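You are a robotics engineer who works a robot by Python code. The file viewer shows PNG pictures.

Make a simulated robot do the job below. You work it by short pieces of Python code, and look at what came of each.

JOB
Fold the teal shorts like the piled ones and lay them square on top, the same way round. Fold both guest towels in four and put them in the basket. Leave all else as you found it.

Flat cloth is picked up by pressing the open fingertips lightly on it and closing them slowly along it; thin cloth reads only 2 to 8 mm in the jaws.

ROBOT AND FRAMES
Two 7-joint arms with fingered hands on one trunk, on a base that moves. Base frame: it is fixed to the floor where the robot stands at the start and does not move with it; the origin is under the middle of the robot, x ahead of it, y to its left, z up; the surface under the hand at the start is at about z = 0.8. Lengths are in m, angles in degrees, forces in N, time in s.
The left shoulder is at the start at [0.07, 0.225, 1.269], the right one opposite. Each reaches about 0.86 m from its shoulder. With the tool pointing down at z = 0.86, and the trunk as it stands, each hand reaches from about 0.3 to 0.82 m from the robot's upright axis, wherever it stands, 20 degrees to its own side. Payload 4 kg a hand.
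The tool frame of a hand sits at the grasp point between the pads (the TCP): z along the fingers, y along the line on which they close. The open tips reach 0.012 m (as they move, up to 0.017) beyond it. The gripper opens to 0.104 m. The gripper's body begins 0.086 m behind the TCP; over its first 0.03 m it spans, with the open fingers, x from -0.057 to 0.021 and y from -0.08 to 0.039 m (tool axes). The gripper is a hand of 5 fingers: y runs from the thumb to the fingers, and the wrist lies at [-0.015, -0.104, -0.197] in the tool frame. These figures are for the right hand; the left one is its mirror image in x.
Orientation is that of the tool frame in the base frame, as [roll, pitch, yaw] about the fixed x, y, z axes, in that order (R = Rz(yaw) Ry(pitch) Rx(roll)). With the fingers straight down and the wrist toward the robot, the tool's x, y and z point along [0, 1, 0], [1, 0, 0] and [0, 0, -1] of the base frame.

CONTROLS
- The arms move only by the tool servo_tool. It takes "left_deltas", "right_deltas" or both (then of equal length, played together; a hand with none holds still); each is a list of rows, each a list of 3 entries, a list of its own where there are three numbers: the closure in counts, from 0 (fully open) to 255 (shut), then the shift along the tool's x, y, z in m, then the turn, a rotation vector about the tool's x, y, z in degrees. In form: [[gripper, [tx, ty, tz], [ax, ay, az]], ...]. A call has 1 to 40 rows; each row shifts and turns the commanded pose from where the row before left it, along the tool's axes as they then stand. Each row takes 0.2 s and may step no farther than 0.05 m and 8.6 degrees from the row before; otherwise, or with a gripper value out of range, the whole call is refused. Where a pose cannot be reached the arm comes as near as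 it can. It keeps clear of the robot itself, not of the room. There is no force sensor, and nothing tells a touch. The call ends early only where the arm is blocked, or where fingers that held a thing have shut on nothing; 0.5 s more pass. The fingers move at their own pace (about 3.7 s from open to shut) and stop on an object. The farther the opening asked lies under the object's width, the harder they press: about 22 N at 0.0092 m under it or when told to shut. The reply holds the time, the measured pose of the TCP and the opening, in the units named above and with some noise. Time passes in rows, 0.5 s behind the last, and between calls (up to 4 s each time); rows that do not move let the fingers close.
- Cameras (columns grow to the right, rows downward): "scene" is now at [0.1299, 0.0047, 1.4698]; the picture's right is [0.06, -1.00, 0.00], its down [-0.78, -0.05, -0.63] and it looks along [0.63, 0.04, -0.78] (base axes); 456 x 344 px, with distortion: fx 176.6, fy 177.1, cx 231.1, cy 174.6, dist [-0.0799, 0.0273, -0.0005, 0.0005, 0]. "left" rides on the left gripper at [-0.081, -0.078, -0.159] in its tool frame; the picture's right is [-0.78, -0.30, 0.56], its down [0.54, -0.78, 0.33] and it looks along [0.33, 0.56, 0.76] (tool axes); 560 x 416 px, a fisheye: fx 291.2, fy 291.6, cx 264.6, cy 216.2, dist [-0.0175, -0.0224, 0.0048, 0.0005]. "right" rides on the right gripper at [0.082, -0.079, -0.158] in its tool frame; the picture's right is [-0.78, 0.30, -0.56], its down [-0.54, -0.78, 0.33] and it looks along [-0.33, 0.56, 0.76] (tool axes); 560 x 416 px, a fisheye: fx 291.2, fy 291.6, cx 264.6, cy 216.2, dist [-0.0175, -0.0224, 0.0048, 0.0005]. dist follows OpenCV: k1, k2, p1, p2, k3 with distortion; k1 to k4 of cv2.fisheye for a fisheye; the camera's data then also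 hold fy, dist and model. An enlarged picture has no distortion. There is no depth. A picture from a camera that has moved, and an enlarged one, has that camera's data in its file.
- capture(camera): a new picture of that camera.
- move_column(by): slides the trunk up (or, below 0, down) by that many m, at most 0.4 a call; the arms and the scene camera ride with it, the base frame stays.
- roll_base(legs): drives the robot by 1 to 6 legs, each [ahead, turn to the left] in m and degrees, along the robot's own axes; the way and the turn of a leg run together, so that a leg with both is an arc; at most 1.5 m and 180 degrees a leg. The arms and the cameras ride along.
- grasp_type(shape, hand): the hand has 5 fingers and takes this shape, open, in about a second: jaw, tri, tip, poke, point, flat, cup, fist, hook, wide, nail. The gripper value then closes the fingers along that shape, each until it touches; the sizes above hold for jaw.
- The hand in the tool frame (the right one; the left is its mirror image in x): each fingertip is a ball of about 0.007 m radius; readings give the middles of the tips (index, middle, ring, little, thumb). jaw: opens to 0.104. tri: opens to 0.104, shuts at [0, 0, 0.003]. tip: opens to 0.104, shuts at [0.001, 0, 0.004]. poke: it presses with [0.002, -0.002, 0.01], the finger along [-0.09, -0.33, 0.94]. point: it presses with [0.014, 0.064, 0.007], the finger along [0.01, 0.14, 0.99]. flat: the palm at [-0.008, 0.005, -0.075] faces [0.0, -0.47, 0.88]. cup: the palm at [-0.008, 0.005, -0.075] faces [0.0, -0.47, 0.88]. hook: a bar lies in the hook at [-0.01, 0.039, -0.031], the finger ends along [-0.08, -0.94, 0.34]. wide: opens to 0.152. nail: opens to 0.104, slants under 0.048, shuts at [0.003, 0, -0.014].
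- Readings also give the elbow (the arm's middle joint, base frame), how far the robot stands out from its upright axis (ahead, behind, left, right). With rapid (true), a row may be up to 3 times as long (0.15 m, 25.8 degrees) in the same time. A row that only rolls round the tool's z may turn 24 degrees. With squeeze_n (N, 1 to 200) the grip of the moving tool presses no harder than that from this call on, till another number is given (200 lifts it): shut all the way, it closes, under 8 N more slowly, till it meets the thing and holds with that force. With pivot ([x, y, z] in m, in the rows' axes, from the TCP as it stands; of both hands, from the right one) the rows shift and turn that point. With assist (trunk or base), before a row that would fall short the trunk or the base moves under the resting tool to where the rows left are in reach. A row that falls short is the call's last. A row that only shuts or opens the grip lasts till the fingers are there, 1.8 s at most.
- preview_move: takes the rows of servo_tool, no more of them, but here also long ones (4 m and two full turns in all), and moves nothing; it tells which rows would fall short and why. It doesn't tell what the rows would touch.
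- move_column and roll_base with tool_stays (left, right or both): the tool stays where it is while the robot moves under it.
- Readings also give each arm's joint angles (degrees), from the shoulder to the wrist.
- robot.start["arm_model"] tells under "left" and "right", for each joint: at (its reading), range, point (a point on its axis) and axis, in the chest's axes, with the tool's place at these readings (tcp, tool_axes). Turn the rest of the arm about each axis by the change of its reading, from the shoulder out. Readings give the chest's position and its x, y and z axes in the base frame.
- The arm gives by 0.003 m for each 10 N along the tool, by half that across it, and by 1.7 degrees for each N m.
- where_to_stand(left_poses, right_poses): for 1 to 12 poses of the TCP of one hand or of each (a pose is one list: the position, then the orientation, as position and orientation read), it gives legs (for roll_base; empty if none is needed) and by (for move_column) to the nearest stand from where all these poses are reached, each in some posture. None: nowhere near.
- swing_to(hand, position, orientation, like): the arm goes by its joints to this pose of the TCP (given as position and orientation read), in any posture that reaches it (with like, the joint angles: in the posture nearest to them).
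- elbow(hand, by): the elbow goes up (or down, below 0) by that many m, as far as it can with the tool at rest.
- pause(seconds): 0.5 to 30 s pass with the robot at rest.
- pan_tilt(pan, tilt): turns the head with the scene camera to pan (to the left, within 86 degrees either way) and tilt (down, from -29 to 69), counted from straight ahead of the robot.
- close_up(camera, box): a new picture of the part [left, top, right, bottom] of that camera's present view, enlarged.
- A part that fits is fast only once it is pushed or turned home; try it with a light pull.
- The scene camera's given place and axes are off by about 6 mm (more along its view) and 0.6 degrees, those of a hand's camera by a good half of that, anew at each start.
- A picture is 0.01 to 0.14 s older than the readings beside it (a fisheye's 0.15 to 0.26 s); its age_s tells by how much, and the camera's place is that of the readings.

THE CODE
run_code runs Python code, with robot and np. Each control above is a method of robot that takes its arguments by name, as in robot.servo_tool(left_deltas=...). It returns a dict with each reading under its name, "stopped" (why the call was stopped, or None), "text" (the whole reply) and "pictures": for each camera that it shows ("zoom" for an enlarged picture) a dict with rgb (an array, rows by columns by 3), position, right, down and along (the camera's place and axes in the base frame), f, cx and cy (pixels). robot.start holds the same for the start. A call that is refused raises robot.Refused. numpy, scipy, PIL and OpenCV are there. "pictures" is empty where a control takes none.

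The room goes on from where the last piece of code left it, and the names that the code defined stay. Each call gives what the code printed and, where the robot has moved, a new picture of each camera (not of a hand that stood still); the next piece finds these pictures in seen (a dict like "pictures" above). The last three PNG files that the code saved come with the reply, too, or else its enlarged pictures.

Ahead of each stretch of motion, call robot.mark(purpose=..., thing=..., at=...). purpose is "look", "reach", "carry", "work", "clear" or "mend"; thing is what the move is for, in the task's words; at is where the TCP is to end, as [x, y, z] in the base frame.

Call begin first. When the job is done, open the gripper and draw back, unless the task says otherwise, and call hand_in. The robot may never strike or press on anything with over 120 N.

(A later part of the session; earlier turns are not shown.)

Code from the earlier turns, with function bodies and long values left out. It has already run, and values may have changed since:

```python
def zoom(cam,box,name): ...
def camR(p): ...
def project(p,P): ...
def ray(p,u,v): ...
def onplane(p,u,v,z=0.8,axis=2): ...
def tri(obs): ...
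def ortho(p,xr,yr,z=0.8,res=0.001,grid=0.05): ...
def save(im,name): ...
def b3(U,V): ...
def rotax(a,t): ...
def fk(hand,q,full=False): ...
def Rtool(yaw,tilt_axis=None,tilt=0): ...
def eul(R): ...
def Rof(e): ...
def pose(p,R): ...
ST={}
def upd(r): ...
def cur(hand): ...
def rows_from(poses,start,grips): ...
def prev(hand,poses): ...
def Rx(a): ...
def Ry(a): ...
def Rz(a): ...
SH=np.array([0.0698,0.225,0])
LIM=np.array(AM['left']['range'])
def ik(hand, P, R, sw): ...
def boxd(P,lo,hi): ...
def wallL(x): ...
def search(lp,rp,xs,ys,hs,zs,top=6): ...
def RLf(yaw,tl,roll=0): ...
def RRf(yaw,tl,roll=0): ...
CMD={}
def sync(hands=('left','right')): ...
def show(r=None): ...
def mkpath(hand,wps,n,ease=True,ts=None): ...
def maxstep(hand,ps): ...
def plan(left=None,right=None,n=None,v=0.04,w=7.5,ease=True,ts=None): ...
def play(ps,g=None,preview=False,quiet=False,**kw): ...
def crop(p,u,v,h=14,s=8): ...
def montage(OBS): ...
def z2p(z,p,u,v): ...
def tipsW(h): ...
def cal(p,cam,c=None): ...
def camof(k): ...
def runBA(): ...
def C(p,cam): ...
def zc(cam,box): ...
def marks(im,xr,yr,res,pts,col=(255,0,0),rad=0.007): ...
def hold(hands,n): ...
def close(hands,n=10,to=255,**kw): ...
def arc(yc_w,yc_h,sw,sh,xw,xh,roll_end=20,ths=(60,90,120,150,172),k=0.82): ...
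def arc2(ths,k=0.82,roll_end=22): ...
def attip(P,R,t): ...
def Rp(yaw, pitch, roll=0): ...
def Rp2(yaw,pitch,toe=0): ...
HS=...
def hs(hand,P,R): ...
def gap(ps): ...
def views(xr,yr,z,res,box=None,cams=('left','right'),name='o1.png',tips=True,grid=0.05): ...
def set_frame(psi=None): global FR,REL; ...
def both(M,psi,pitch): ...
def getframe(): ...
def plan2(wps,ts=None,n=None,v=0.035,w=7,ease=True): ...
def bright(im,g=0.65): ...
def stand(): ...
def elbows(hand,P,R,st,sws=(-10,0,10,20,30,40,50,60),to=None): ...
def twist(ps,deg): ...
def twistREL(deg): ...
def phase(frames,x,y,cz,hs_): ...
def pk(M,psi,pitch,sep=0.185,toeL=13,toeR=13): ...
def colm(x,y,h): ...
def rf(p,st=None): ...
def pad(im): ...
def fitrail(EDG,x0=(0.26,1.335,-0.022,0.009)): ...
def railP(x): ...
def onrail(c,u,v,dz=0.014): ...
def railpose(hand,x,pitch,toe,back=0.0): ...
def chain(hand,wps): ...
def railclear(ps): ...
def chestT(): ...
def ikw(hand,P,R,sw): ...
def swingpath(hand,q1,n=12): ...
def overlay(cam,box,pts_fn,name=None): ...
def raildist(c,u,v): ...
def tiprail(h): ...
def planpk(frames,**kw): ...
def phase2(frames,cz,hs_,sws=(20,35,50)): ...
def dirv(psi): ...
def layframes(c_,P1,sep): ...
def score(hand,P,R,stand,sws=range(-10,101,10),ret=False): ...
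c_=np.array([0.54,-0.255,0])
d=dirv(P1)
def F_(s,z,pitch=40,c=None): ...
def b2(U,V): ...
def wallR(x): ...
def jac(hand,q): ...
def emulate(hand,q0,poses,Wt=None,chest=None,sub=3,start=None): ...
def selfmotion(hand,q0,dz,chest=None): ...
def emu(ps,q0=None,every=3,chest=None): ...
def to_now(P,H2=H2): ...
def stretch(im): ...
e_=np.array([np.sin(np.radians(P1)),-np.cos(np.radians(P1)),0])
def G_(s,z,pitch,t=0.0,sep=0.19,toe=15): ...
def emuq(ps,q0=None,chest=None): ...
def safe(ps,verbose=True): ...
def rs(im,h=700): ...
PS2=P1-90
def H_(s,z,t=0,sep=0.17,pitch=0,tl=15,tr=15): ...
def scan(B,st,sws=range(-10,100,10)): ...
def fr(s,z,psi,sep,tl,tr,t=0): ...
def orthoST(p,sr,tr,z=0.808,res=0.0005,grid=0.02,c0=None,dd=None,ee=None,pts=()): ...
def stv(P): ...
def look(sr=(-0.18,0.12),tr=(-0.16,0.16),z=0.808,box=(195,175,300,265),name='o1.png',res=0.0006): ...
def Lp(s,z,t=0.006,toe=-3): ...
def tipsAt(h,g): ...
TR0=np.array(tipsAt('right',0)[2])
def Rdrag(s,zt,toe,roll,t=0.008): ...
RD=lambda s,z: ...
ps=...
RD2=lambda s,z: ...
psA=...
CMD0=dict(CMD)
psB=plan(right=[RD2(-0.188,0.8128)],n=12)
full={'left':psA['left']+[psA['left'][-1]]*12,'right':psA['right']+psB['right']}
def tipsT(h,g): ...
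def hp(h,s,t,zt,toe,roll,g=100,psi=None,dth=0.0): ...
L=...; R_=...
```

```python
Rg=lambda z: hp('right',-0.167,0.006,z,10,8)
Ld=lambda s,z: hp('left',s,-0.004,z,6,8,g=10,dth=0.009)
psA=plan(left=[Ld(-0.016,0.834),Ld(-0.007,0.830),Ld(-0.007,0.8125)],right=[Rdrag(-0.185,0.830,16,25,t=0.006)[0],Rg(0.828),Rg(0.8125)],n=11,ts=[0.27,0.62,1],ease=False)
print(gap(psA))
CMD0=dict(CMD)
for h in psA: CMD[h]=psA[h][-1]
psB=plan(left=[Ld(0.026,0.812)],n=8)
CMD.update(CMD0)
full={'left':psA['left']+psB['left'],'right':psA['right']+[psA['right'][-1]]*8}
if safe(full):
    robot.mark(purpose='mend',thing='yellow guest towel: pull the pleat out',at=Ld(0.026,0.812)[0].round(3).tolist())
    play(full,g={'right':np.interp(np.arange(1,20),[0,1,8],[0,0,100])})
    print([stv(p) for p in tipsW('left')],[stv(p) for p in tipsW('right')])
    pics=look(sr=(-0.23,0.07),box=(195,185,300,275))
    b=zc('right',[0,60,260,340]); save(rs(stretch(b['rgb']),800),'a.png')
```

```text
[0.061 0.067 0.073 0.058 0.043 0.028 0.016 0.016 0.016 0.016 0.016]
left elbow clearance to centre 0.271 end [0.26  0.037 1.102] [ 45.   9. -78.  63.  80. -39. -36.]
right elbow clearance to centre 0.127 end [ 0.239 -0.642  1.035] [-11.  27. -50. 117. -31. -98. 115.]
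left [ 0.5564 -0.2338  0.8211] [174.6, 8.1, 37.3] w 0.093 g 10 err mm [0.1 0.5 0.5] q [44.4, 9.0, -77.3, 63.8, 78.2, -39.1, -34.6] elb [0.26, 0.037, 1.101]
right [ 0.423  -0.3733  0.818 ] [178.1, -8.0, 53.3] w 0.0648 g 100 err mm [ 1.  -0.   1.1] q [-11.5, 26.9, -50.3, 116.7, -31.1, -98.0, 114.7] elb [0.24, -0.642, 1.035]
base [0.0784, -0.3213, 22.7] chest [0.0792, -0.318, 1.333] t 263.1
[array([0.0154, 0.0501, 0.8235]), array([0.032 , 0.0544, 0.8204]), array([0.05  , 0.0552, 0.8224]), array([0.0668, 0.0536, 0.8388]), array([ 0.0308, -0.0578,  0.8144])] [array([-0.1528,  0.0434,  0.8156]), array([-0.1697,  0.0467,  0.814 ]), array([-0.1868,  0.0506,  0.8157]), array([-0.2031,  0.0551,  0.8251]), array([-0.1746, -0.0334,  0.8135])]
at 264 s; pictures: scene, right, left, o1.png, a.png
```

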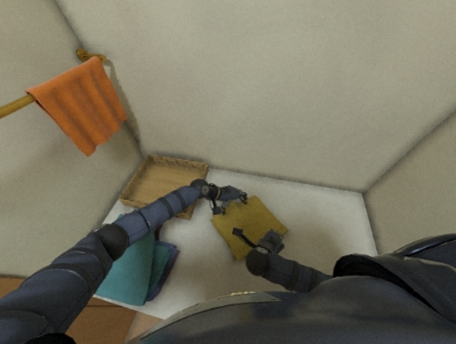

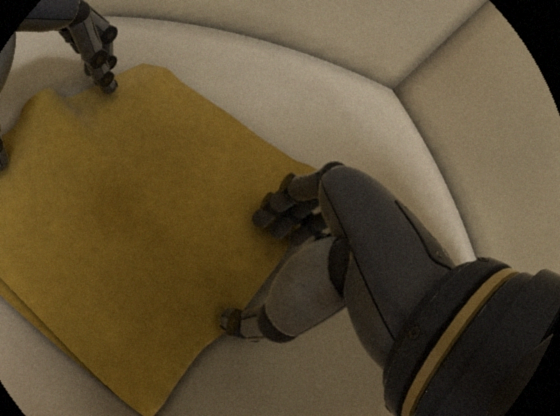

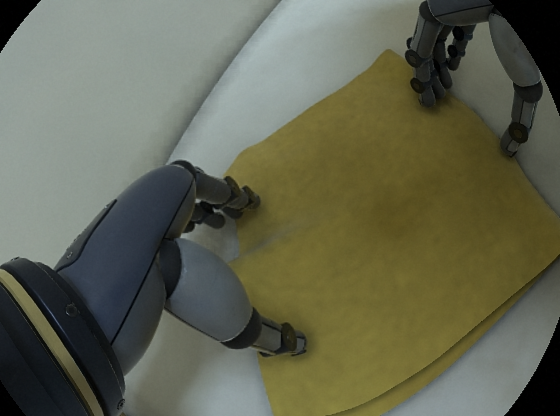

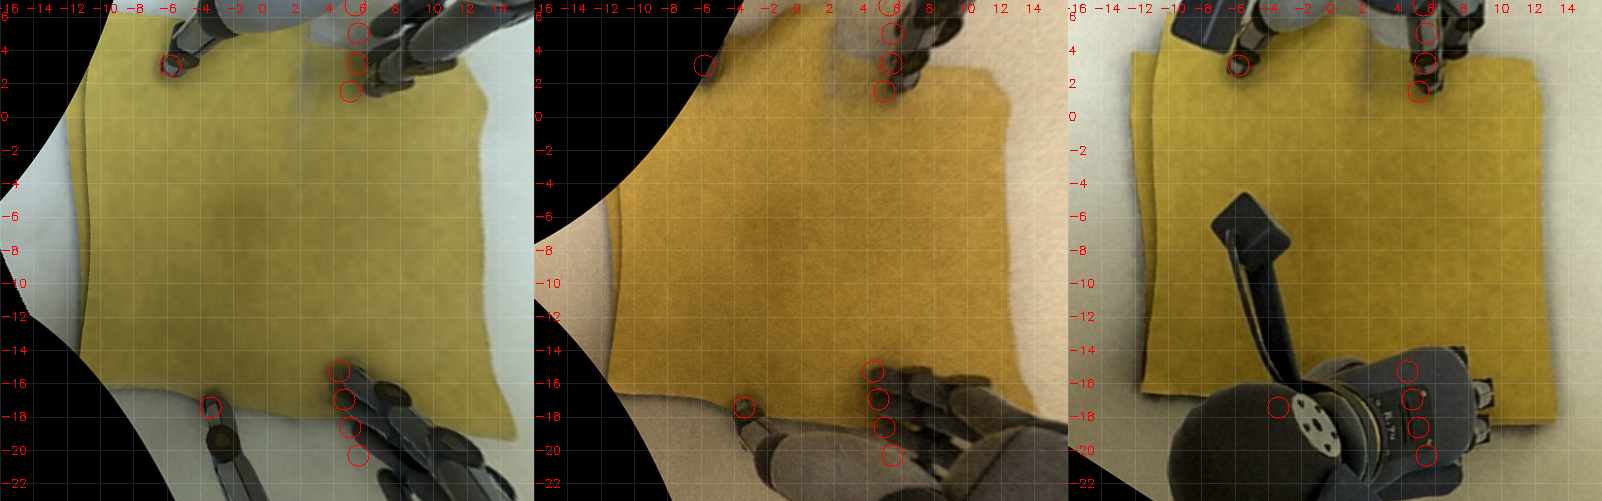

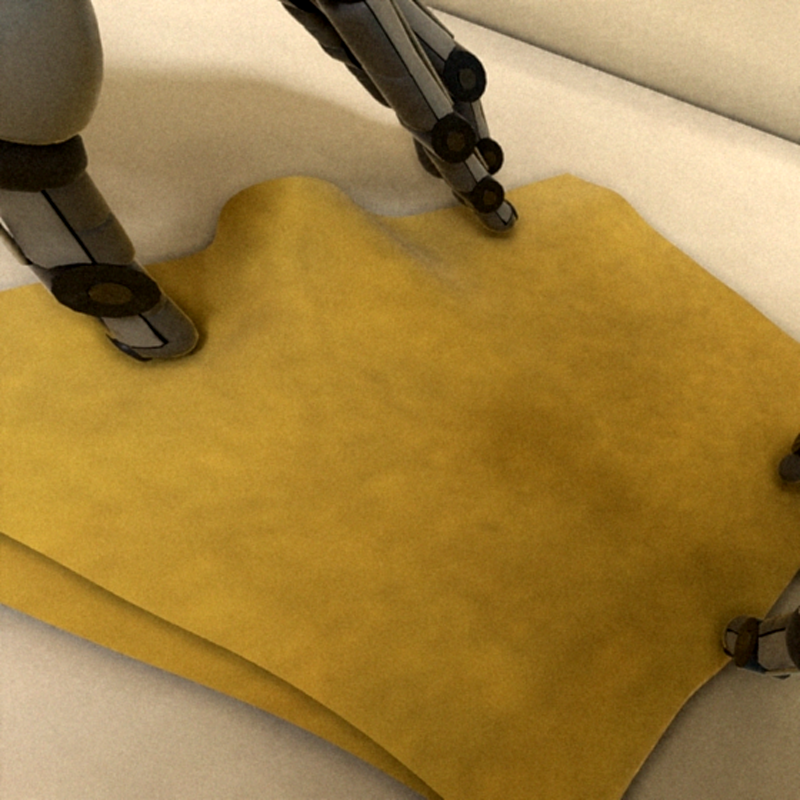

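```python
GL=hp('left',0.008,0.004,0.8125,14,8); GRt=hp('right',-0.155,0.009,0.8125,5,10)
print(gap({'left':[GL],'right':[GRt]}))
M0=(GL[0]+GRt[0])/2; u=GL[0]-GRt[0]; ps0=np.degrees(np.arctan2(u[1],u[0]))-90; print(M0,ps0,np.linalg.norm(u))
F0_=Rz(np.radians(ps0)); REL={'left':(F0_.T@(GL[0]-M0),F0_.T@GL[1]),'right':(F0_.T@(GRt[0]-M0),F0_.T@GRt[1])}
def pq(M,psi,pitch):
    F=Rz(np.radians(psi))@Ry(np.radians(-pitch)); return {h:(np.array(M,float)+F@p,F@R) for h,(p,R) in REL.items()}
def planq(frames,**kw):
    Bs=[pq(*f) for f in frames]; return plan(left=[b['left'] for b in Bs],right=[b['right'] for b in Bs],**kw)
def reachm(B,st):
    x,y,hh,cz=st; Rb=Rz(np.radians(hh)); o=np.array([x,y,cz]); out=[]
    for h,(P,R) in B.items():
        best=-99; dd=None
        for sw in range(0,100,10):
            s=ik(h,Rb.T@(P-o),Rb.T@R,sw)
            if s is None: continue
            q=s[0]; best=max(best,min((q-LIM[:,0]).min(),(LIM[:,1]-q).min())); dd=q[3]
        out.append((int(best),None if dd is None else int(dd)))
    return out
for cz in (1.333,1.27):
  for hh in (22.7,30,38,45,50):
    for pit in (40,50):
        print(cz,hh,pit,[reachm(pq(M,-1,pit),(0.079,-0.318,hh,cz)) for M in ((0.715,0.105,0.965),(0.715,0.105,0.90),(0.635,0.105,0.835))])
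```

```text
[0.028]
[ 0.49067849 -0.30988068  0.81700889] -45.24301169009179 0.16307672995539246
1.333 22.7 40 [[(-99, None), (8, 35)], [(-99, None), (-99, None)], [(-99, None), (-99, None)]]
1.333 22.7 50 [[(-99, None), (2, 23)], [(-99, None), (-99, None)], [(-99, None), (-99, None)]]
1.333 30 40 [[(-99, None), (21, 50)], [(-99, None), (12, 28)], [(-99, None), (-99, None)]]
1.333 30 50 [[(-99, None), (17, 42)], [(-99, None), (-99, None)], [(-99, None), (-99, None)]]
1.333 38 40 [[(-99, None), (33, 62)], [(-99, None), (27, 46)], [(-99, None), (18, 36)]]
1.333 38 50 [[(-99, None), (30, 56)], [(-99, None), (21, 34)], [(-99, None), (-99, None)]]
1.333 45 40 [[(-99, None), (37, 71)], [(-99, None), (37, 57)], [(-99, None), (28, 48)]]
1.333 45 50 [[(-99, None), (35, 65)], [(-99, None), (32, 48)], [(-99, None), (21, 33)]]
1.333 50 40 [[(-99, None), (39, 76)], [(-99, None), (39, 63)], [(-99, None), (32, 55)]]
1.333 50 50 [[(-99, None), (37, 71)], [(-99, None), (35, 55)], [(-99, None), (28, 42)]]
1.27 22.7 40 [[(34, 36), (14, 51)], [(-99, None), (8, 35)], [(31, 33), (3, 32)]]
1.27 22.7 50 [[(31, 33), (12, 46)], [(-99, None), (2, 21)], [(16, 18), (-99, None)]]
1.27 30 40 [[(-99, None), (25, 62)], [(-99, None), (21, 50)], [(-99, None), (15, 46)]]
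1.27 30 50 [[(-99, None), (23, 58)], [(-99, None), (17, 42)], [(-99, None), (10, 34)]]
1.27 38 40 [[(-99, None), (33, 73)], [(-99, None), (33, 62)], [(-99, None), (26, 58)]]
1.27 38 50 [[(-99, None), (32, 68)], [(-99, None), (30, 55)], [(-99, None), (22, 48)]]
1.27 45 40 [[(-99, None), (35, 81)], [(-99, None), (37, 70)], [(-99, None), (31, 66)]]
1.27 45 50 [[(-99, None), (34, 77)], [(-99, None), (35, 64)], [(-99, None), (28, 58)]]
1.27 50 40 [[(-99, None), (35, 86)], [(-99, None), (39, 76)], [(-99, None), (33, 71)]]
1.27 50 50 [[(-99, None), (37, 82)], [(-99, None), (37, 70)], [(-99, None), (31, 63)]]
at 264 s; pictures: none, as the robot has not moved
```

```python
print(ST['stands out'],ST['trunk travel left (down, up)'])
for cz in (1.333,1.29,1.25):
  for hh in (22.7,27,32,38):
    for psi in (0,6):
        print(cz,hh,psi,[reachm(pq(M,psi,pit),(0.079,-0.318,hh,cz)) for M,pit in (((0.68,0.10,0.965),38),((0.672,0.10,0.90),35),((0.59,0.10,0.832),27))])
print(HS)
pic=C(zc('scene',[110,140,220,235]),'scene')
save(np.hstack([ortho(pic,(0.40,0.80),(-0.10,0.36),z=0.86,res=0.0007),ortho(pic,(0.40,0.80),(-0.10,0.36),z=0.808,res=0.0007)]),'o1.png')
```

```text
[0.55, 0.27, 0.33, 0.44] [-0.828, 0.112]
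1.333 22.7 0 [[(39, 41), (13, 49)], [(17, 19), (6, 33)], [(34, 36), (3, 32)]]
1.333 22.7 6 [[(49, 52), (17, 53)], [(36, 38), (11, 39)], [(45, 47), (8, 38)]]
1.333 27 0 [[(29, 31), (19, 56)], [(-99, None), (14, 42)], [(24, 26), (10, 40)]]
1.333 27 6 [[(44, 46), (23, 59)], [(26, 28), (19, 47)], [(39, 41), (15, 45)]]
1.333 32 0 [[(-99, None), (27, 63)], [(-99, None), (22, 51)], [(-99, None), (17, 48)]]
1.333 32 6 [[(33, 35), (31, 66)], [(-99, None), (26, 54)], [(29, 31), (21, 53)]]
1.333 38 0 [[(-99, None), (32, 70)], [(-99, None), (31, 59)], [(-99, None), (25, 57)]]
1.333 38 6 [[(-99, None), (38, 73)], [(-99, None), (35, 63)], [(-99, None), (29, 60)]]
1.29 22.7 0 [[(49, 51), (16, 58)], [(37, 39), (12, 47)], [(48, 50), (9, 48)]]
1.29 22.7 6 [[(53, 60), (20, 61)], [(48, 50), (16, 51)], [(55, 59), (13, 52)]]
1.29 27 0 [[(41, 43), (22, 64)], [(26, 28), (18, 54)], [(42, 44), (15, 54)]]
1.29 27 6 [[(50, 54), (26, 67)], [(41, 43), (23, 57)], [(52, 54), (19, 58)]]
1.29 32 0 [[(30, 32), (29, 70)], [(-99, None), (26, 61)], [(33, 35), (21, 60)]]
1.29 32 6 [[(42, 46), (33, 73)], [(30, 32), (30, 64)], [(45, 47), (25, 64)]]
1.29 38 0 [[(-99, None), (31, 77)], [(-99, None), (32, 68)], [(-99, None), (29, 67)]]
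1.29 38 6 [[(30, 32), (37, 80)], [(-99, None), (37, 71)], [(33, 35), (33, 70)]]
1.25 22.7 0 [[(53, 57), (18, 64)], [(47, 49), (15, 56)], [(56, 60), (12, 58)]]
1.25 22.7 6 [[(58, 66), (22, 67)], [(55, 59), (19, 59)], [(60, 67), (16, 61)]]
1.25 27 0 [[(48, 51), (24, 69)], [(39, 41), (21, 62)], [(52, 54), (18, 63)]]
1.25 27 6 [[(52, 61), (28, 73)], [(50, 53), (25, 65)], [(55, 63), (22, 66)]]
1.25 32 0 [[(39, 41), (28, 75)], [(26, 28), (28, 68)], [(45, 47), (24, 69)]]
1.25 32 6 [[(45, 53), (33, 78)], [(42, 44), (32, 71)], [(51, 56), (28, 72)]]
1.25 38 0 [[(21, 23), (31, 82)], [(-99, None), (31, 75)], [(33, 35), (28, 75)]]
1.25 38 6 [[(37, 42), (36, 85)], [(27, 29), (37, 78)], [(43, 47), (33, 78)]]
[[-0.015  0.04  -0.02   0.033]
 [-0.017  0.025 -0.08   0.04 ]
 [-0.017 -0.02  -0.115  0.042]
 [-0.015 -0.065 -0.15   0.042]
 [-0.015 -0.104 -0.197  0.047]
 [ 0.    -0.04  -0.02   0.018]
 [ 0.    -0.045 -0.07   0.025]
 [ 0.085 -0.084 -0.165  0.025]
 [ 0.04  -0.08  -0.165  0.012]]
at 266 s; pictures: o1.png
```

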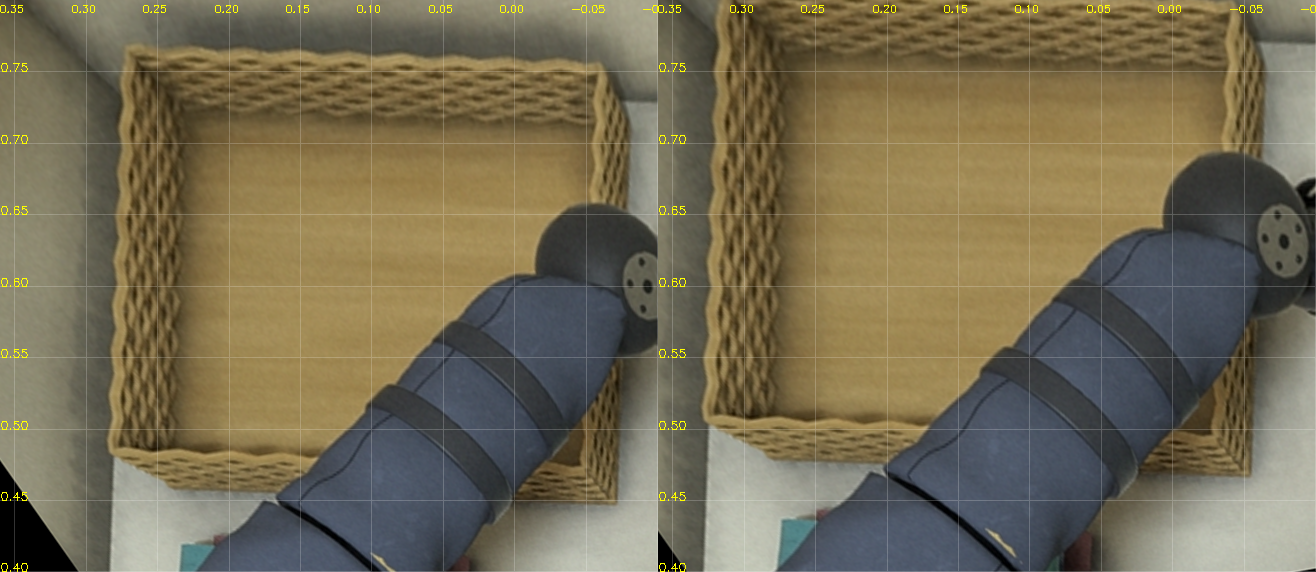

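```python
up=lambda X,dz: (X[0]+[0,0,dz],X[1])
psA=plan(left=[up(Ld(0.024,0.8125),0.014),up(GL,0.016),GL],right=[up(Rg(0.8125),0.013),up(GRt,0.014),GRt],n=12,ts=[0.22,0.68,1],ease=False)
print(gap(psA))
if safe(psA):
    robot.mark(purpose='reach',thing='yellow guest towel, centre line',at=GL[0].round(3).tolist())
    play(psA,g={'left':np.interp(np.arange(1,13),[0,1.5,8],[10,10,100])})
    print([stv(p) for p in tipsW('left')],[stv(p) for p in tipsW('right')])
    pics=look(sr=(-0.23,0.09),box=(195,185,300,275))
```

```text
[0.047 0.046 0.046 0.043 0.039 0.033 0.029 0.028 0.028 0.028 0.028 0.028]
left elbow clearance to centre 0.283 end [0.278 0.013 1.108] [ 46.   4. -79.  58.  81. -45. -42.]
right elbow clearance to centre 0.184 end [ 0.236 -0.628  1.029] [-11.  24. -49. 115. -32. -99. 118.]
left [ 0.5496 -0.2523  0.819 ] [178.1, 7.9, 29.1] w 0.0636 g 100 err mm [1.  0.2 2.1] q [46.8, 4.2, -79.5, 58.7, 82.0, -44.9, -41.9] elb [0.28, 0.015, 1.109]
right [ 0.434  -0.3671  0.8187] [177.9, -9.8, 48.1] w 0.0631 g 100 err mm [1.2 0.2 1.6] q [-10.4, 24.3, -48.8, 114.9, -31.5, -99.6, 117.6] elb [0.239, -0.627, 1.029]
base [0.0784, -0.3213, 22.7] chest [0.0789, -0.3179, 1.3327] t 271.1
[array([-0.0074,  0.0419,  0.8165]), array([0.0098, 0.0455, 0.814 ]), array([0.0255, 0.049 , 0.8164]), array([0.0418, 0.0562, 0.8262]), array([ 0.0181, -0.0344,  0.8153])] [array([-0.1438,  0.0475,  0.8166]), array([-0.1611,  0.0494,  0.8137]), array([-0.1783,  0.0515,  0.8156]), array([-0.1953,  0.0545,  0.8245]), array([-0.1561, -0.0307,  0.8141])]
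at 271 s; pictures: scene, right, left, o1.png
```

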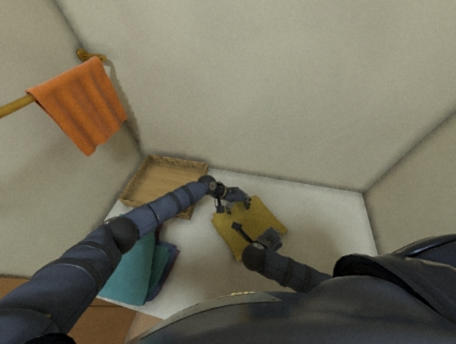

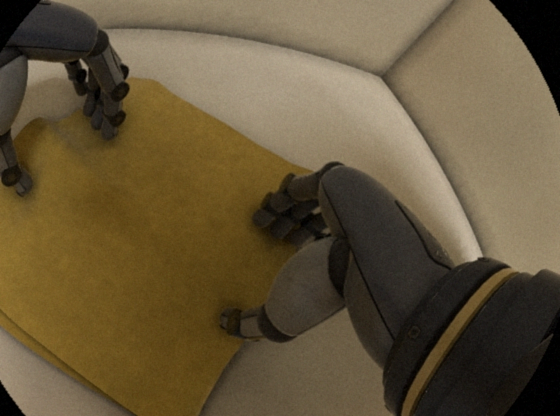

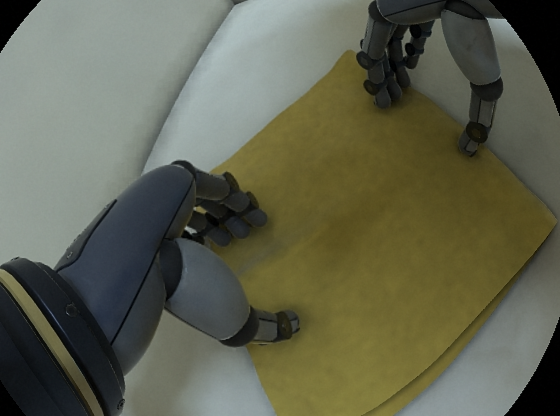

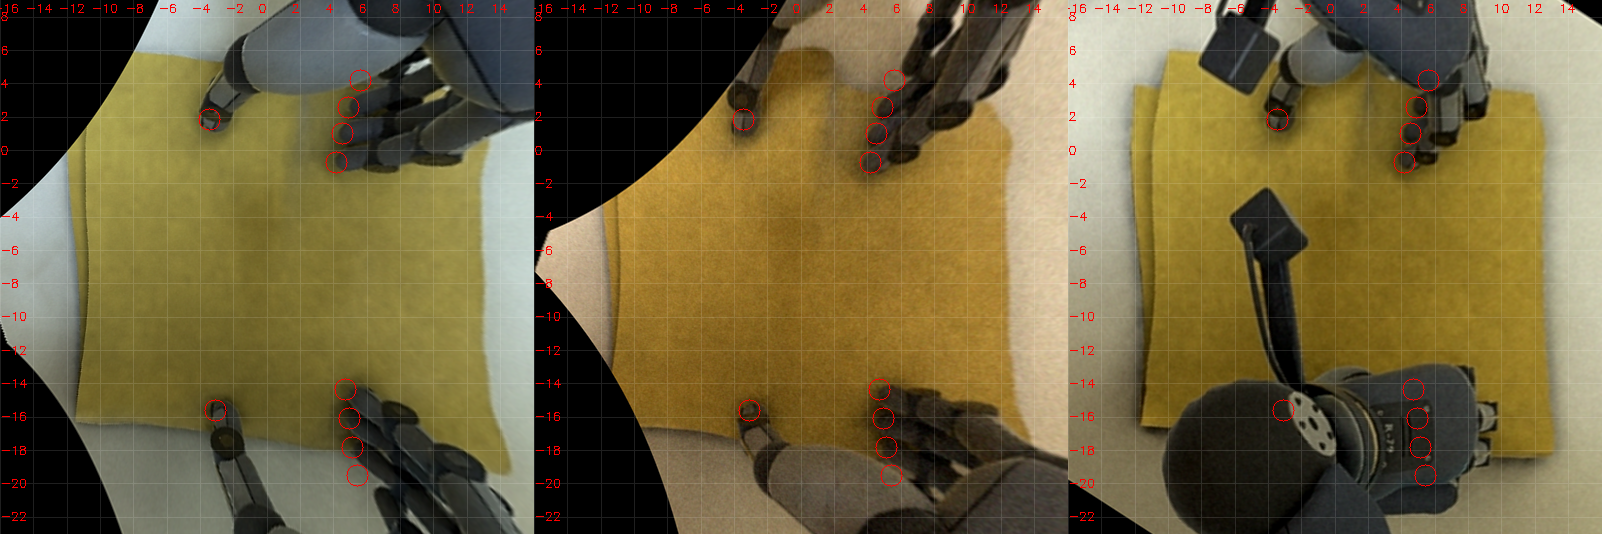

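```python
robot.mark(purpose='work',thing='yellow guest towel: second fold',at=(GL[0]+[0,0,0.115]).round(3).tolist())
close(['left','right'],n=14,quiet=True)
print(ST['left_grip_width'],ST['right_grip_width'])
ps=planq([(M0+[0,0,0.03],ps0,2),(M0+[0.02,0.0,0.075],ps0+3,9),(M0+[0.04,0.005,0.125],ps0+8,18)],n=10)
if safe(ps):
    play(ps)
    a=zc('scene',[190,160,300,270]); save(rs(stretch(a['rgb']),800),'a.png')
```

```text
0.0124 0.0134
left elbow clearance to centre 0.273 end [0.25  0.082 1.122] [ 48.  17. -73.  83.  78. -36. -30.]
right elbow clearance to centre 0.199 end [ 0.29  -0.62   1.031] [  -1.   27.  -56.  128.  -46. -115.   99.]
left [ 0.5807 -0.2396  0.9416] [161.3, 2.8, 35.4] w 0.0081 g 255 err mm [ 0.7  0.4 -0.3] q [47.7, 16.9, -72.3, 82.7, 76.8, -36.3, -29.8] elb [0.25, 0.082, 1.121]
right [ 0.4826 -0.3693  0.9424] [160.1, -8.4, 58.9] w 0.011 g 255 err mm [1.3 0.5 0.3] q [-15.4, 14.0, -39.6, 127.8, -57.9, -99.3, 85.6] elb [0.192, -0.588, 1.017]
base [0.0784, -0.3213, 22.7] chest [0.0799, -0.3178, 1.3324] t 277.9
at 278 s; pictures: scene, right, left, a.png
```

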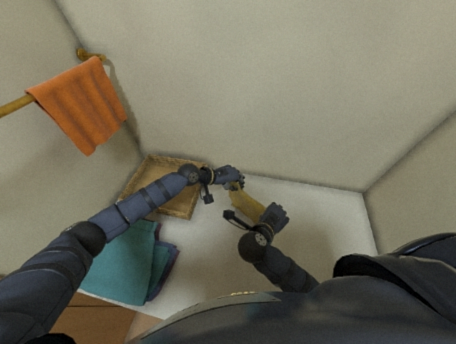

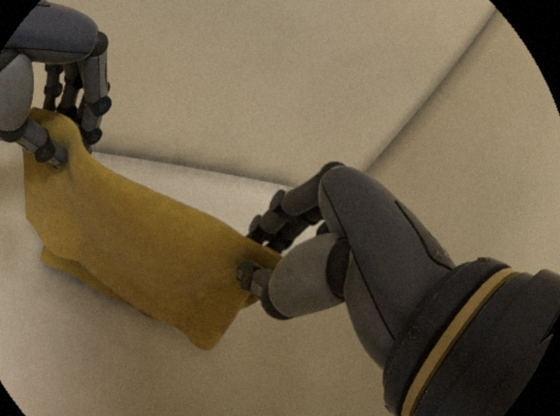

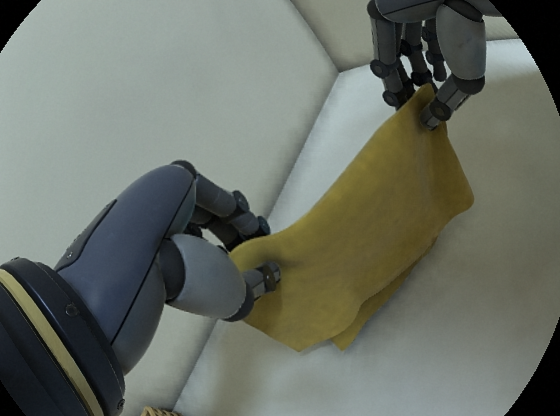

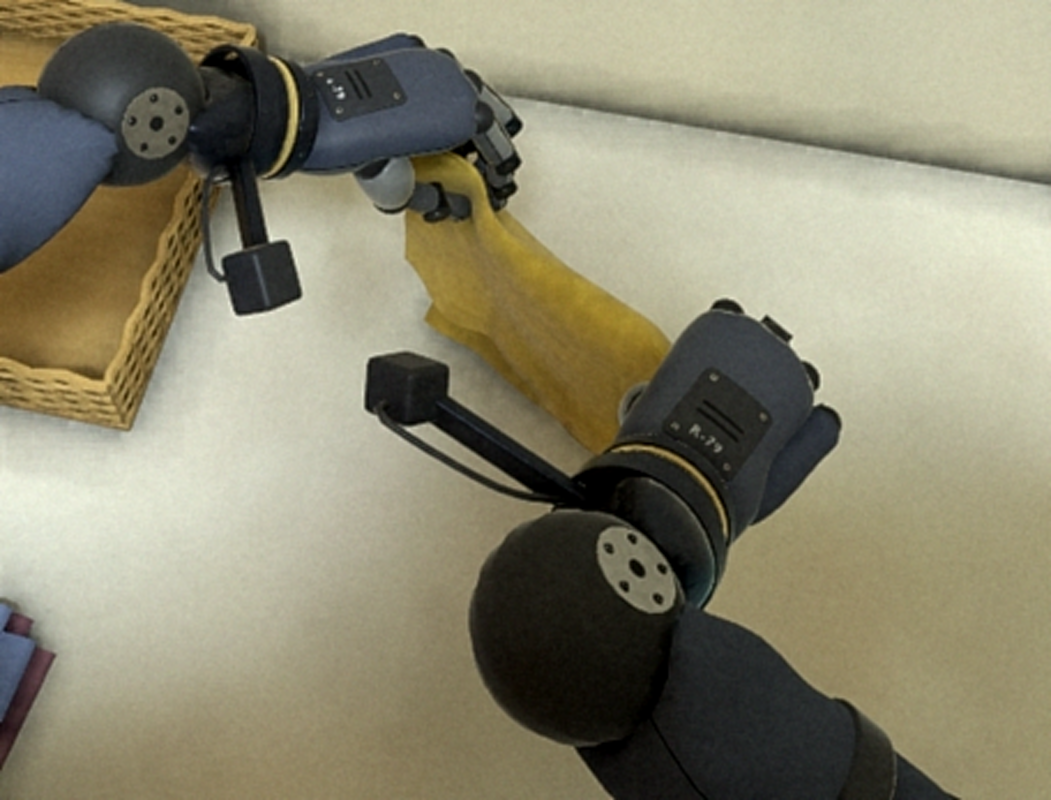

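```python
def boxd(P,lo,hi): return np.linalg.norm(np.maximum(np.maximum(np.array(lo)-P,P-np.array(hi)),0),axis=-1)
RIMS=[((0.468,-0.07,0.8),(0.488,0.283,0.865)),((0.748,-0.07,0.8),(0.77,0.283,0.865)),((0.468,-0.07,0.8),(0.77,-0.05,0.865)),((0.468,0.268,0.8),(0.77,0.288,0.865))]
ORG=((0.495,0.22,1.12),(0.73,0.28,1.34))
def clear(ps,boxes):
    out={}
    for h,p in ps.items():
        v=[]
        for P,R in p:
            c,r=hs(h,P,R); v.append(min((boxd(c,*b)-r).min() for b in boxes))
        out[h]=np.round(v,3)
    return out
carry=[((0.585,-0.17,0.985),-22,30),((0.64,0.0,0.985),-6,41),((0.678,0.103,0.955),1,40)]
lay=[((0.676,0.105,0.912),1,37),((0.655,0.105,0.88),1,34),((0.625,0.105,0.852),1,31),((0.595,0.105,0.832),1,28)]
ps=planq(carry+lay)
print(len(ps['left']))
print('orange',clear(ps,[ORG])['left']); print('rim',clear(ps,RIMS))
print(safe(ps)); emu(ps)
```

```text
26
orange [0.259 0.247 0.233 0.217 0.2   0.181 0.162 0.143 0.123 0.104 0.085 0.068
 0.052 0.039 0.026 0.016 0.021 0.031 0.047 0.069 0.085 0.098 0.11  0.12
 0.128 0.134]
rim {'left': array([0.133, 0.127, 0.12 , 0.114, 0.108, 0.104, 0.101, 0.099, 0.098,
       0.1  , 0.107, 0.119, 0.136, 0.142, 0.143, 0.137, 0.112, 0.092,
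       0.075, 0.059, 0.053, 0.048, 0.042, 0.035, 0.022, 0.011]), 'right': array([0.256, 0.253, 0.248, 0.238, 0.227, 0.214, 0.2  , 0.184, 0.166,
       0.148, 0.131, 0.115, 0.102, 0.093, 0.089, 0.085, 0.086, 0.086,
       0.073, 0.058, 0.051, 0.04 , 0.032, 0.027, 0.022, 0.011])}
left elbow clearance to centre 0.211 end [0.182 0.11  1.095] [ 35.  25. -28.  35. 119. -41. -99.]
right elbow clearance to centre 0.184 end [ 0.334 -0.299  1.09 ] [ 33. -23. -58.  29. -58. -57. 112.]
right hand would fall short: row 20, 21, 22, 23, 24, 25 (row 20: the arm would meet the robot's body; short by 0.007 m and 0.0 degrees; the last pose is in reach with the trunk moved by -0.05 m; with assist the robot looks for a place from which the rows are in reach)
left 
False
left end q [ 35.  25. -28.  35. 118. -41. -99.] elbow end [0.182 0.11  1.095] y range 0.088 0.145 zmin 1.095 limit margin 21.0
right end q [ 33. -23. -59.  29. -58. -57. 112.] elbow end [ 0.334 -0.299  1.09 ] y range -0.583 -0.296 zmin 1.004 limit margin 0.0
at 280 s; pictures: scene
```

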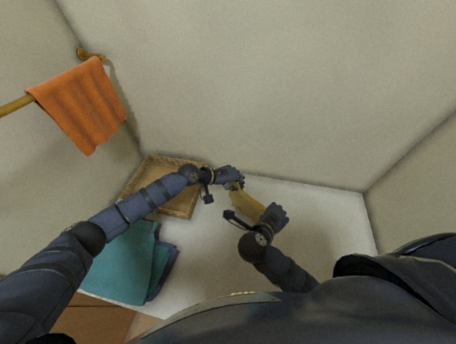

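```python
print(robot.start['chest position'],robot.start['stands out'],robot.start['trunk travel left (down, up)'],SH)
def emu_stay(st0,st1,q0=None,n=6):
    q={h:(q0 or {}).get(h,ST[h+'_joint angles']) for h in ('left','right')}
    for k in range(1,n+1):
        s=np.array(st0)+(np.array(st1)-np.array(st0))*k/n
        ch=(np.array([s[0],s[1],s[3]]),Rz(np.radians(s[2])))
        for h in q: q[h],E=emulate(h,q[h],[CMD[h]],chest=ch)[-1]
    return q,ch
s0=stand()
for dz in (-0.07,-0.10):
    q,ch=emu_stay(s0,(s0[0],s0[1],s0[2],s0[3]+dz)); print(dz,{h:v.round(0) for h,v in q.items()})
    emu(ps,q0=q,chest=ch)
```

```text
[0.0002, -0.0, 1.2685] [0.58, 0.27, 0.35, 0.5] [-0.764, 0.176] [0.0698 0.225  0.    ]
-0.07 {'left': array([ 53.,  19., -70.,  91.,  74., -42., -20.]), 'right': array([ -11.,   11.,  -41.,  138.,  -61., -107.,   73.])}
left end q [ 33.  35. -35.  57. 113. -35. -78.] elbow end [0.141 0.147 1.04 ] y range 0.105 0.172 zmin 1.04 limit margin 43.0
right end q [ 29. -18. -53.  53. -55. -64.  93.] elbow end [ 0.332 -0.33   0.997] y range -0.557 -0.327 zmin 0.933 limit margin 5.0
-0.1 {'left': array([ 55.,  19., -69.,  93.,  74., -44., -16.]), 'right': array([  -8.,    9.,  -41.,  141.,  -63., -111.,   66.])}
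left end q [ 34.  39. -37.  63. 110. -33. -70.] elbow end [0.131 0.162 1.023] y range 0.11 0.181 zmin 1.023 limit margin 44.0
right end q [ 28. -17. -52.  60. -52. -67.  87.] elbow end [ 0.334 -0.334  0.965] y range -0.539 -0.329 zmin 0.903 limit margin 3.0
at 280 s; pictures: none, as the robot has not moved
```

```python
carry=[((0.585,-0.17,0.99),-22,31),((0.642,0.0,0.995),-6,43),((0.682,0.105,0.988),1,46)]
ps=planq(carry)
print(len(ps['left']),'orange',clear(ps,[ORG])['left'])
if safe(ps):
    robot.mark(purpose='carry',thing='yellow guest towel into the basket',at=pq((0.595,0.105,0.832),1,28)['left'][0].round(3).tolist())
    r=play(ps,quiet=True)
    if not r['stopped']:
        r=upd(robot.move_column(by=-0.07)); sync(); show(r)
    a=zc('scene',[100,120,240,250]); save(rs(stretch(a['rgb']),800),'a.png')
```

```text
15 orange [0.255 0.236 0.214 0.189 0.162 0.135 0.109 0.084 0.061 0.042 0.029 0.019
 0.018 0.021 0.019]
left elbow clearance to centre 0.21 end [0.205 0.116 1.114] [  41.   24.  -23.   45.  122.  -39. -100.]
right elbow clearance to centre 0.184 end [ 0.378 -0.326  1.092] [ 38. -15. -55.  49. -65. -62.  99.]
left [0.6806 0.1881 0.918 ] [134.3, -5.6, 74.3] w 0.0068 g 255 err mm [0. 0. 0.] q [41.1, 24.0, -23.4, 44.5, 122.5, -39.4, -100.7] elb [0.206, 0.117, 1.046]
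right [0.6834 0.0248 0.9184] [132.2, -4.6, 100.7] w 0.0089 g 255 err mm [0. 0. 0.] q [47.6, -11.0, -76.1, 48.8, -44.2, -70.5, 105.7] elb [0.42, -0.33, 1.051]
base [0.0784, -0.3213, 22.7] chest [0.0795, -0.3178, 1.2633] t 285.3
at 285 s; pictures: scene, right, left, a.png
```

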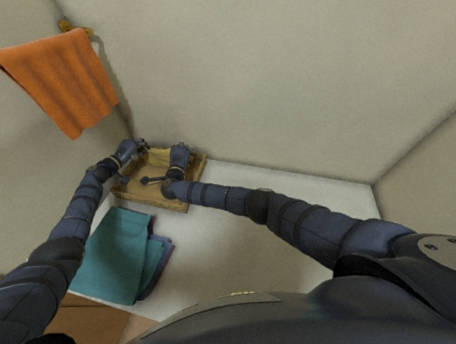

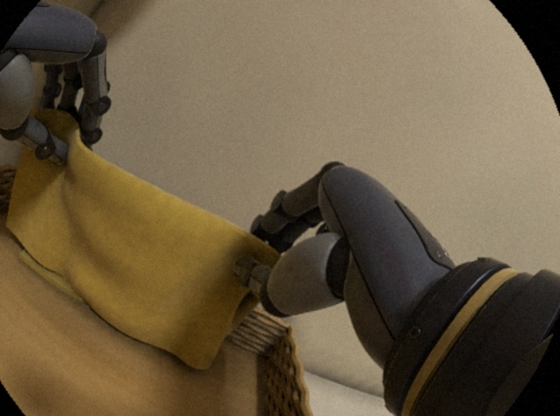

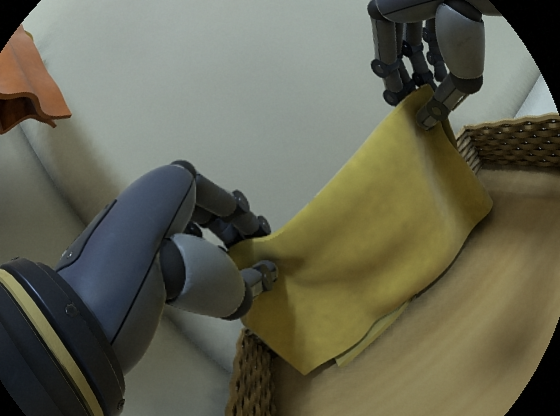

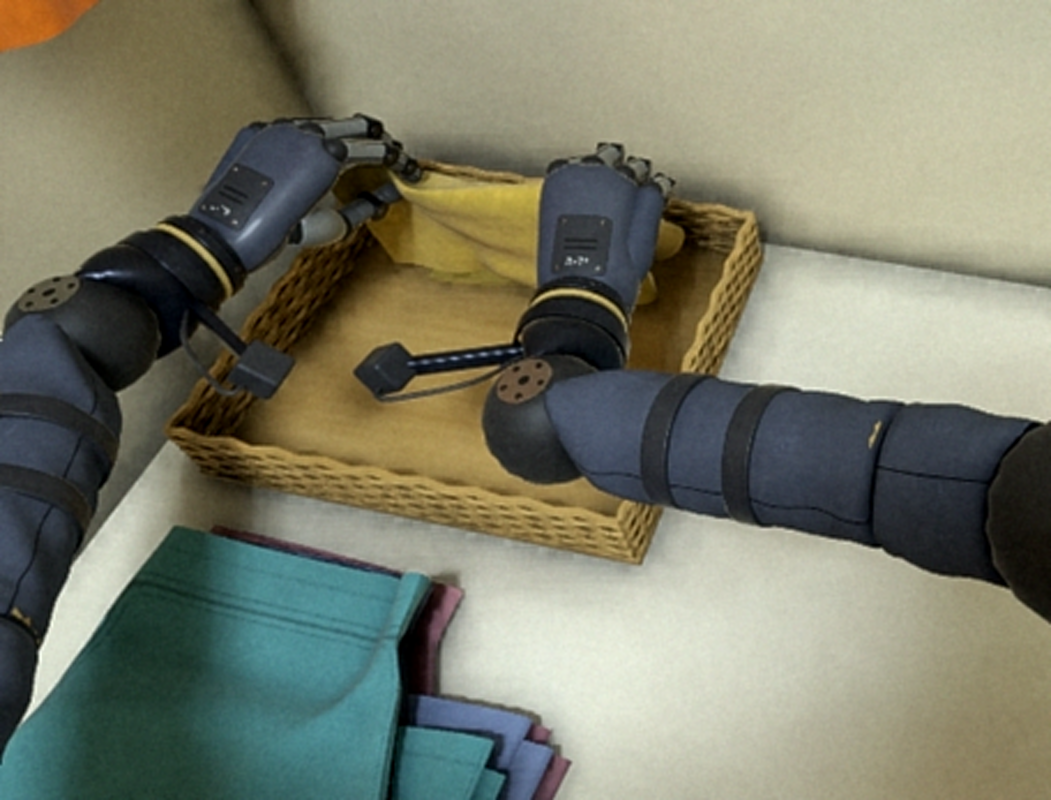

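```python
pl=C(robot.capture(camera='left')['pictures']['left'],'left'); pr=C(robot.capture(camera='right')['pictures']['right'],'right')
for a,b in (((305,374),(8,228)),((338,366),(20,258)),((493,204),(203,369))):
    print(tri([(pl,*a),(pr,*b)]))
a=zc('left',[230,150,520,400]); b=zc('right',[0,150,300,400])
save(np.hstack([rs(stretch(a['rgb']),650),rs(stretch(b['rgb']),650)]),'a.png')
```

```text
(array([0.6990759 , 0.23444774, 0.81351525]), array([0.0008, 0.0008]))
(array([0.69801969, 0.20824685, 0.79784126]), array([0.0021, 0.0021]))
(array([0.6874118 , 0.01015857, 0.81422404]), array([0.0003, 0.0003]))
at 286 s; pictures: a.png
```

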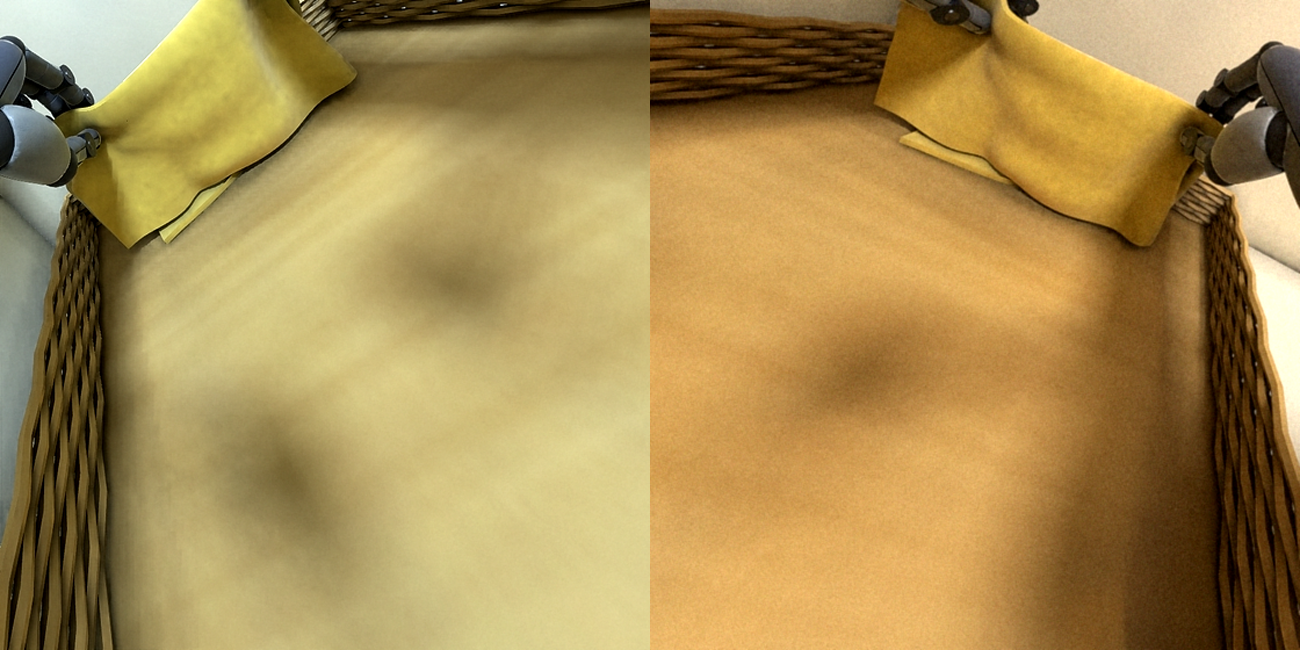

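```python
lay=[((0.664,0.103,0.923),1,43),((0.642,0.103,0.905),0.5,37),((0.615,0.103,0.872),0,30),((0.590,0.103,0.834),0,24)]
ps=planq(lay,n=14)
print('rim',clear(ps,RIMS))
if safe(ps):
    play(ps)
    a=zc('scene',[110,130,230,240]); save(rs(stretch(a['rgb']),800),'a.png')
```

```text
rim {'left': array([0.062, 0.065, 0.066, 0.064, 0.061, 0.058, 0.055, 0.053, 0.047,
       0.038, 0.03 , 0.022, 0.017, 0.013]), 'right': array([0.06 , 0.06 , 0.061, 0.059, 0.056, 0.053, 0.051, 0.045, 0.037,
       0.032, 0.026, 0.019, 0.013, 0.009])}
left elbow clearance to centre 0.199 end [0.144 0.158 1.055] [ 37.  37. -41.  57. 111. -35. -71.]
right elbow clearance to centre 0.199 end [ 0.384 -0.337  1.019] [ 39. -12. -71.  56. -32. -73.  99.]
left [0.5895 0.1842 0.8341] [155.3, 1.0, 72.1] w 0.0067 g 255 err mm [-0.5 -0.3  0.2] q [36.2, 37.1, -40.4, 57.6, 110.4, -35.2, -71.1] elb [0.143, 0.158, 1.053]
right [0.5896 0.0217 0.8343] [153.7, -8.0, 97.2] w 0.0054 g 255 err mm [-0.4  0.2  0.2] q [46.2, -10.8, -84.8, 56.3, -19.0, -77.0, 106.5] elb [0.414, -0.334, 1.042]
base [0.0784, -0.3213, 22.7] chest [0.0794, -0.318, 1.2626] t 289.2
at 289 s; pictures: scene, right, left, a.png
```

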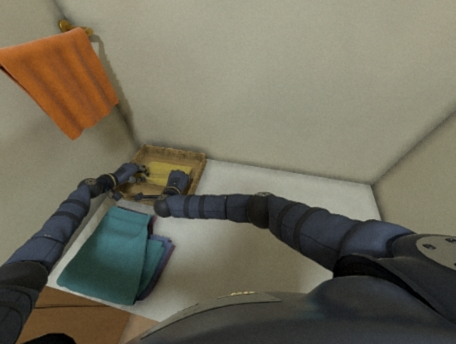

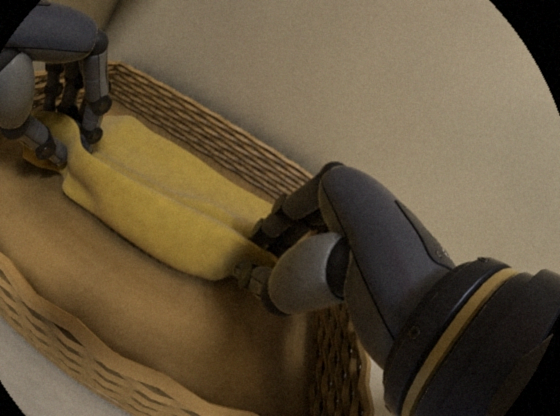

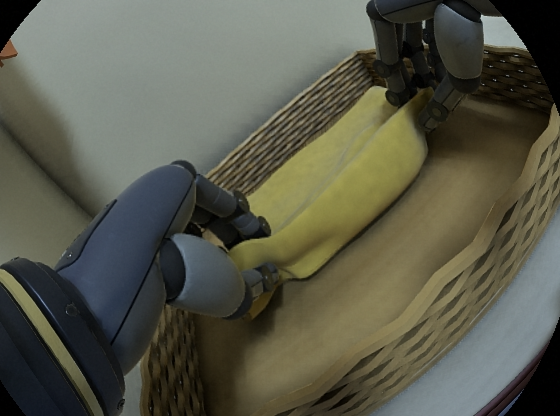

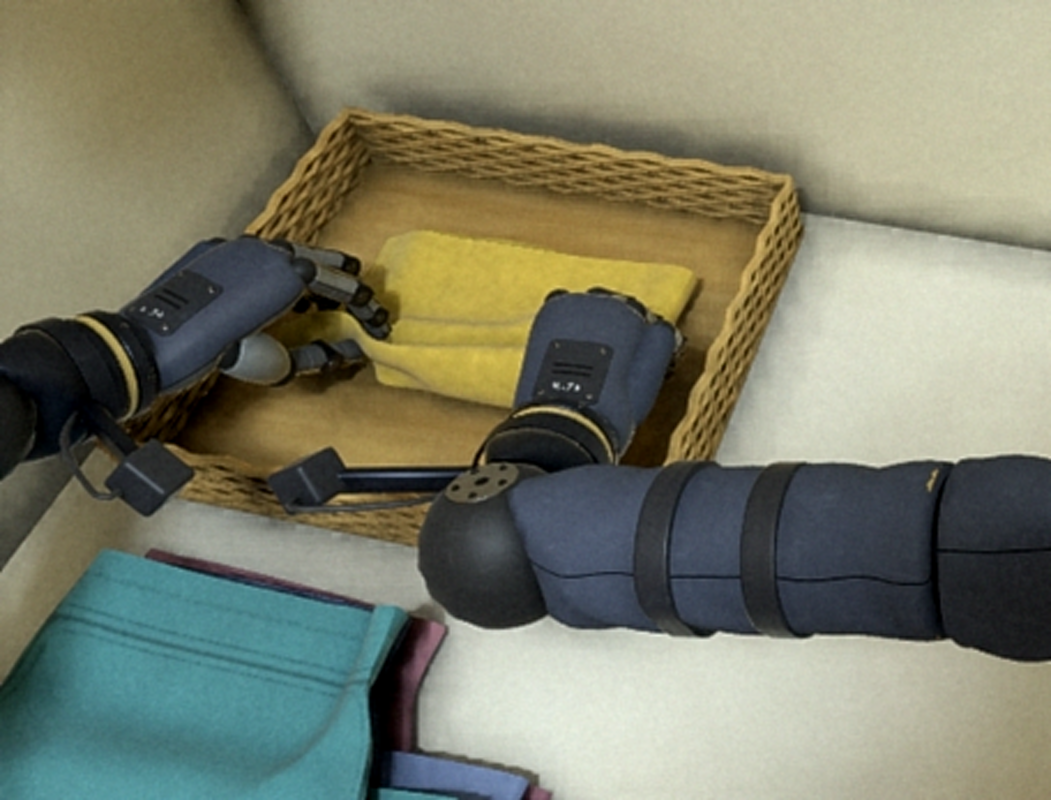

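```python
pl=C(robot.capture(camera='left')['pictures']['left'],'left'); pr=C(robot.capture(camera='right')['pictures']['right'],'right'); psn=C(zc('scene',[110,130,230,240]),'scene')
for z,nm in ((0.802,'a.png'),(0.855,'b.png')):
    save(np.hstack([ortho(dict(p,rgb=stretch(p['rgb'])),(0.44,0.79),(-0.08,0.30),z=z,res=0.0007) for p in (pl,pr,psn)]),nm)
a=zc('left',[200,60,480,340]); b=zc('right',[0,80,300,330])
save(np.hstack([rs(stretch(a['rgb']),700),rs(stretch(b['rgb']),700)]),'c.png')
```

```text
at 289 s; pictures: a.png, b.png, c.png
```

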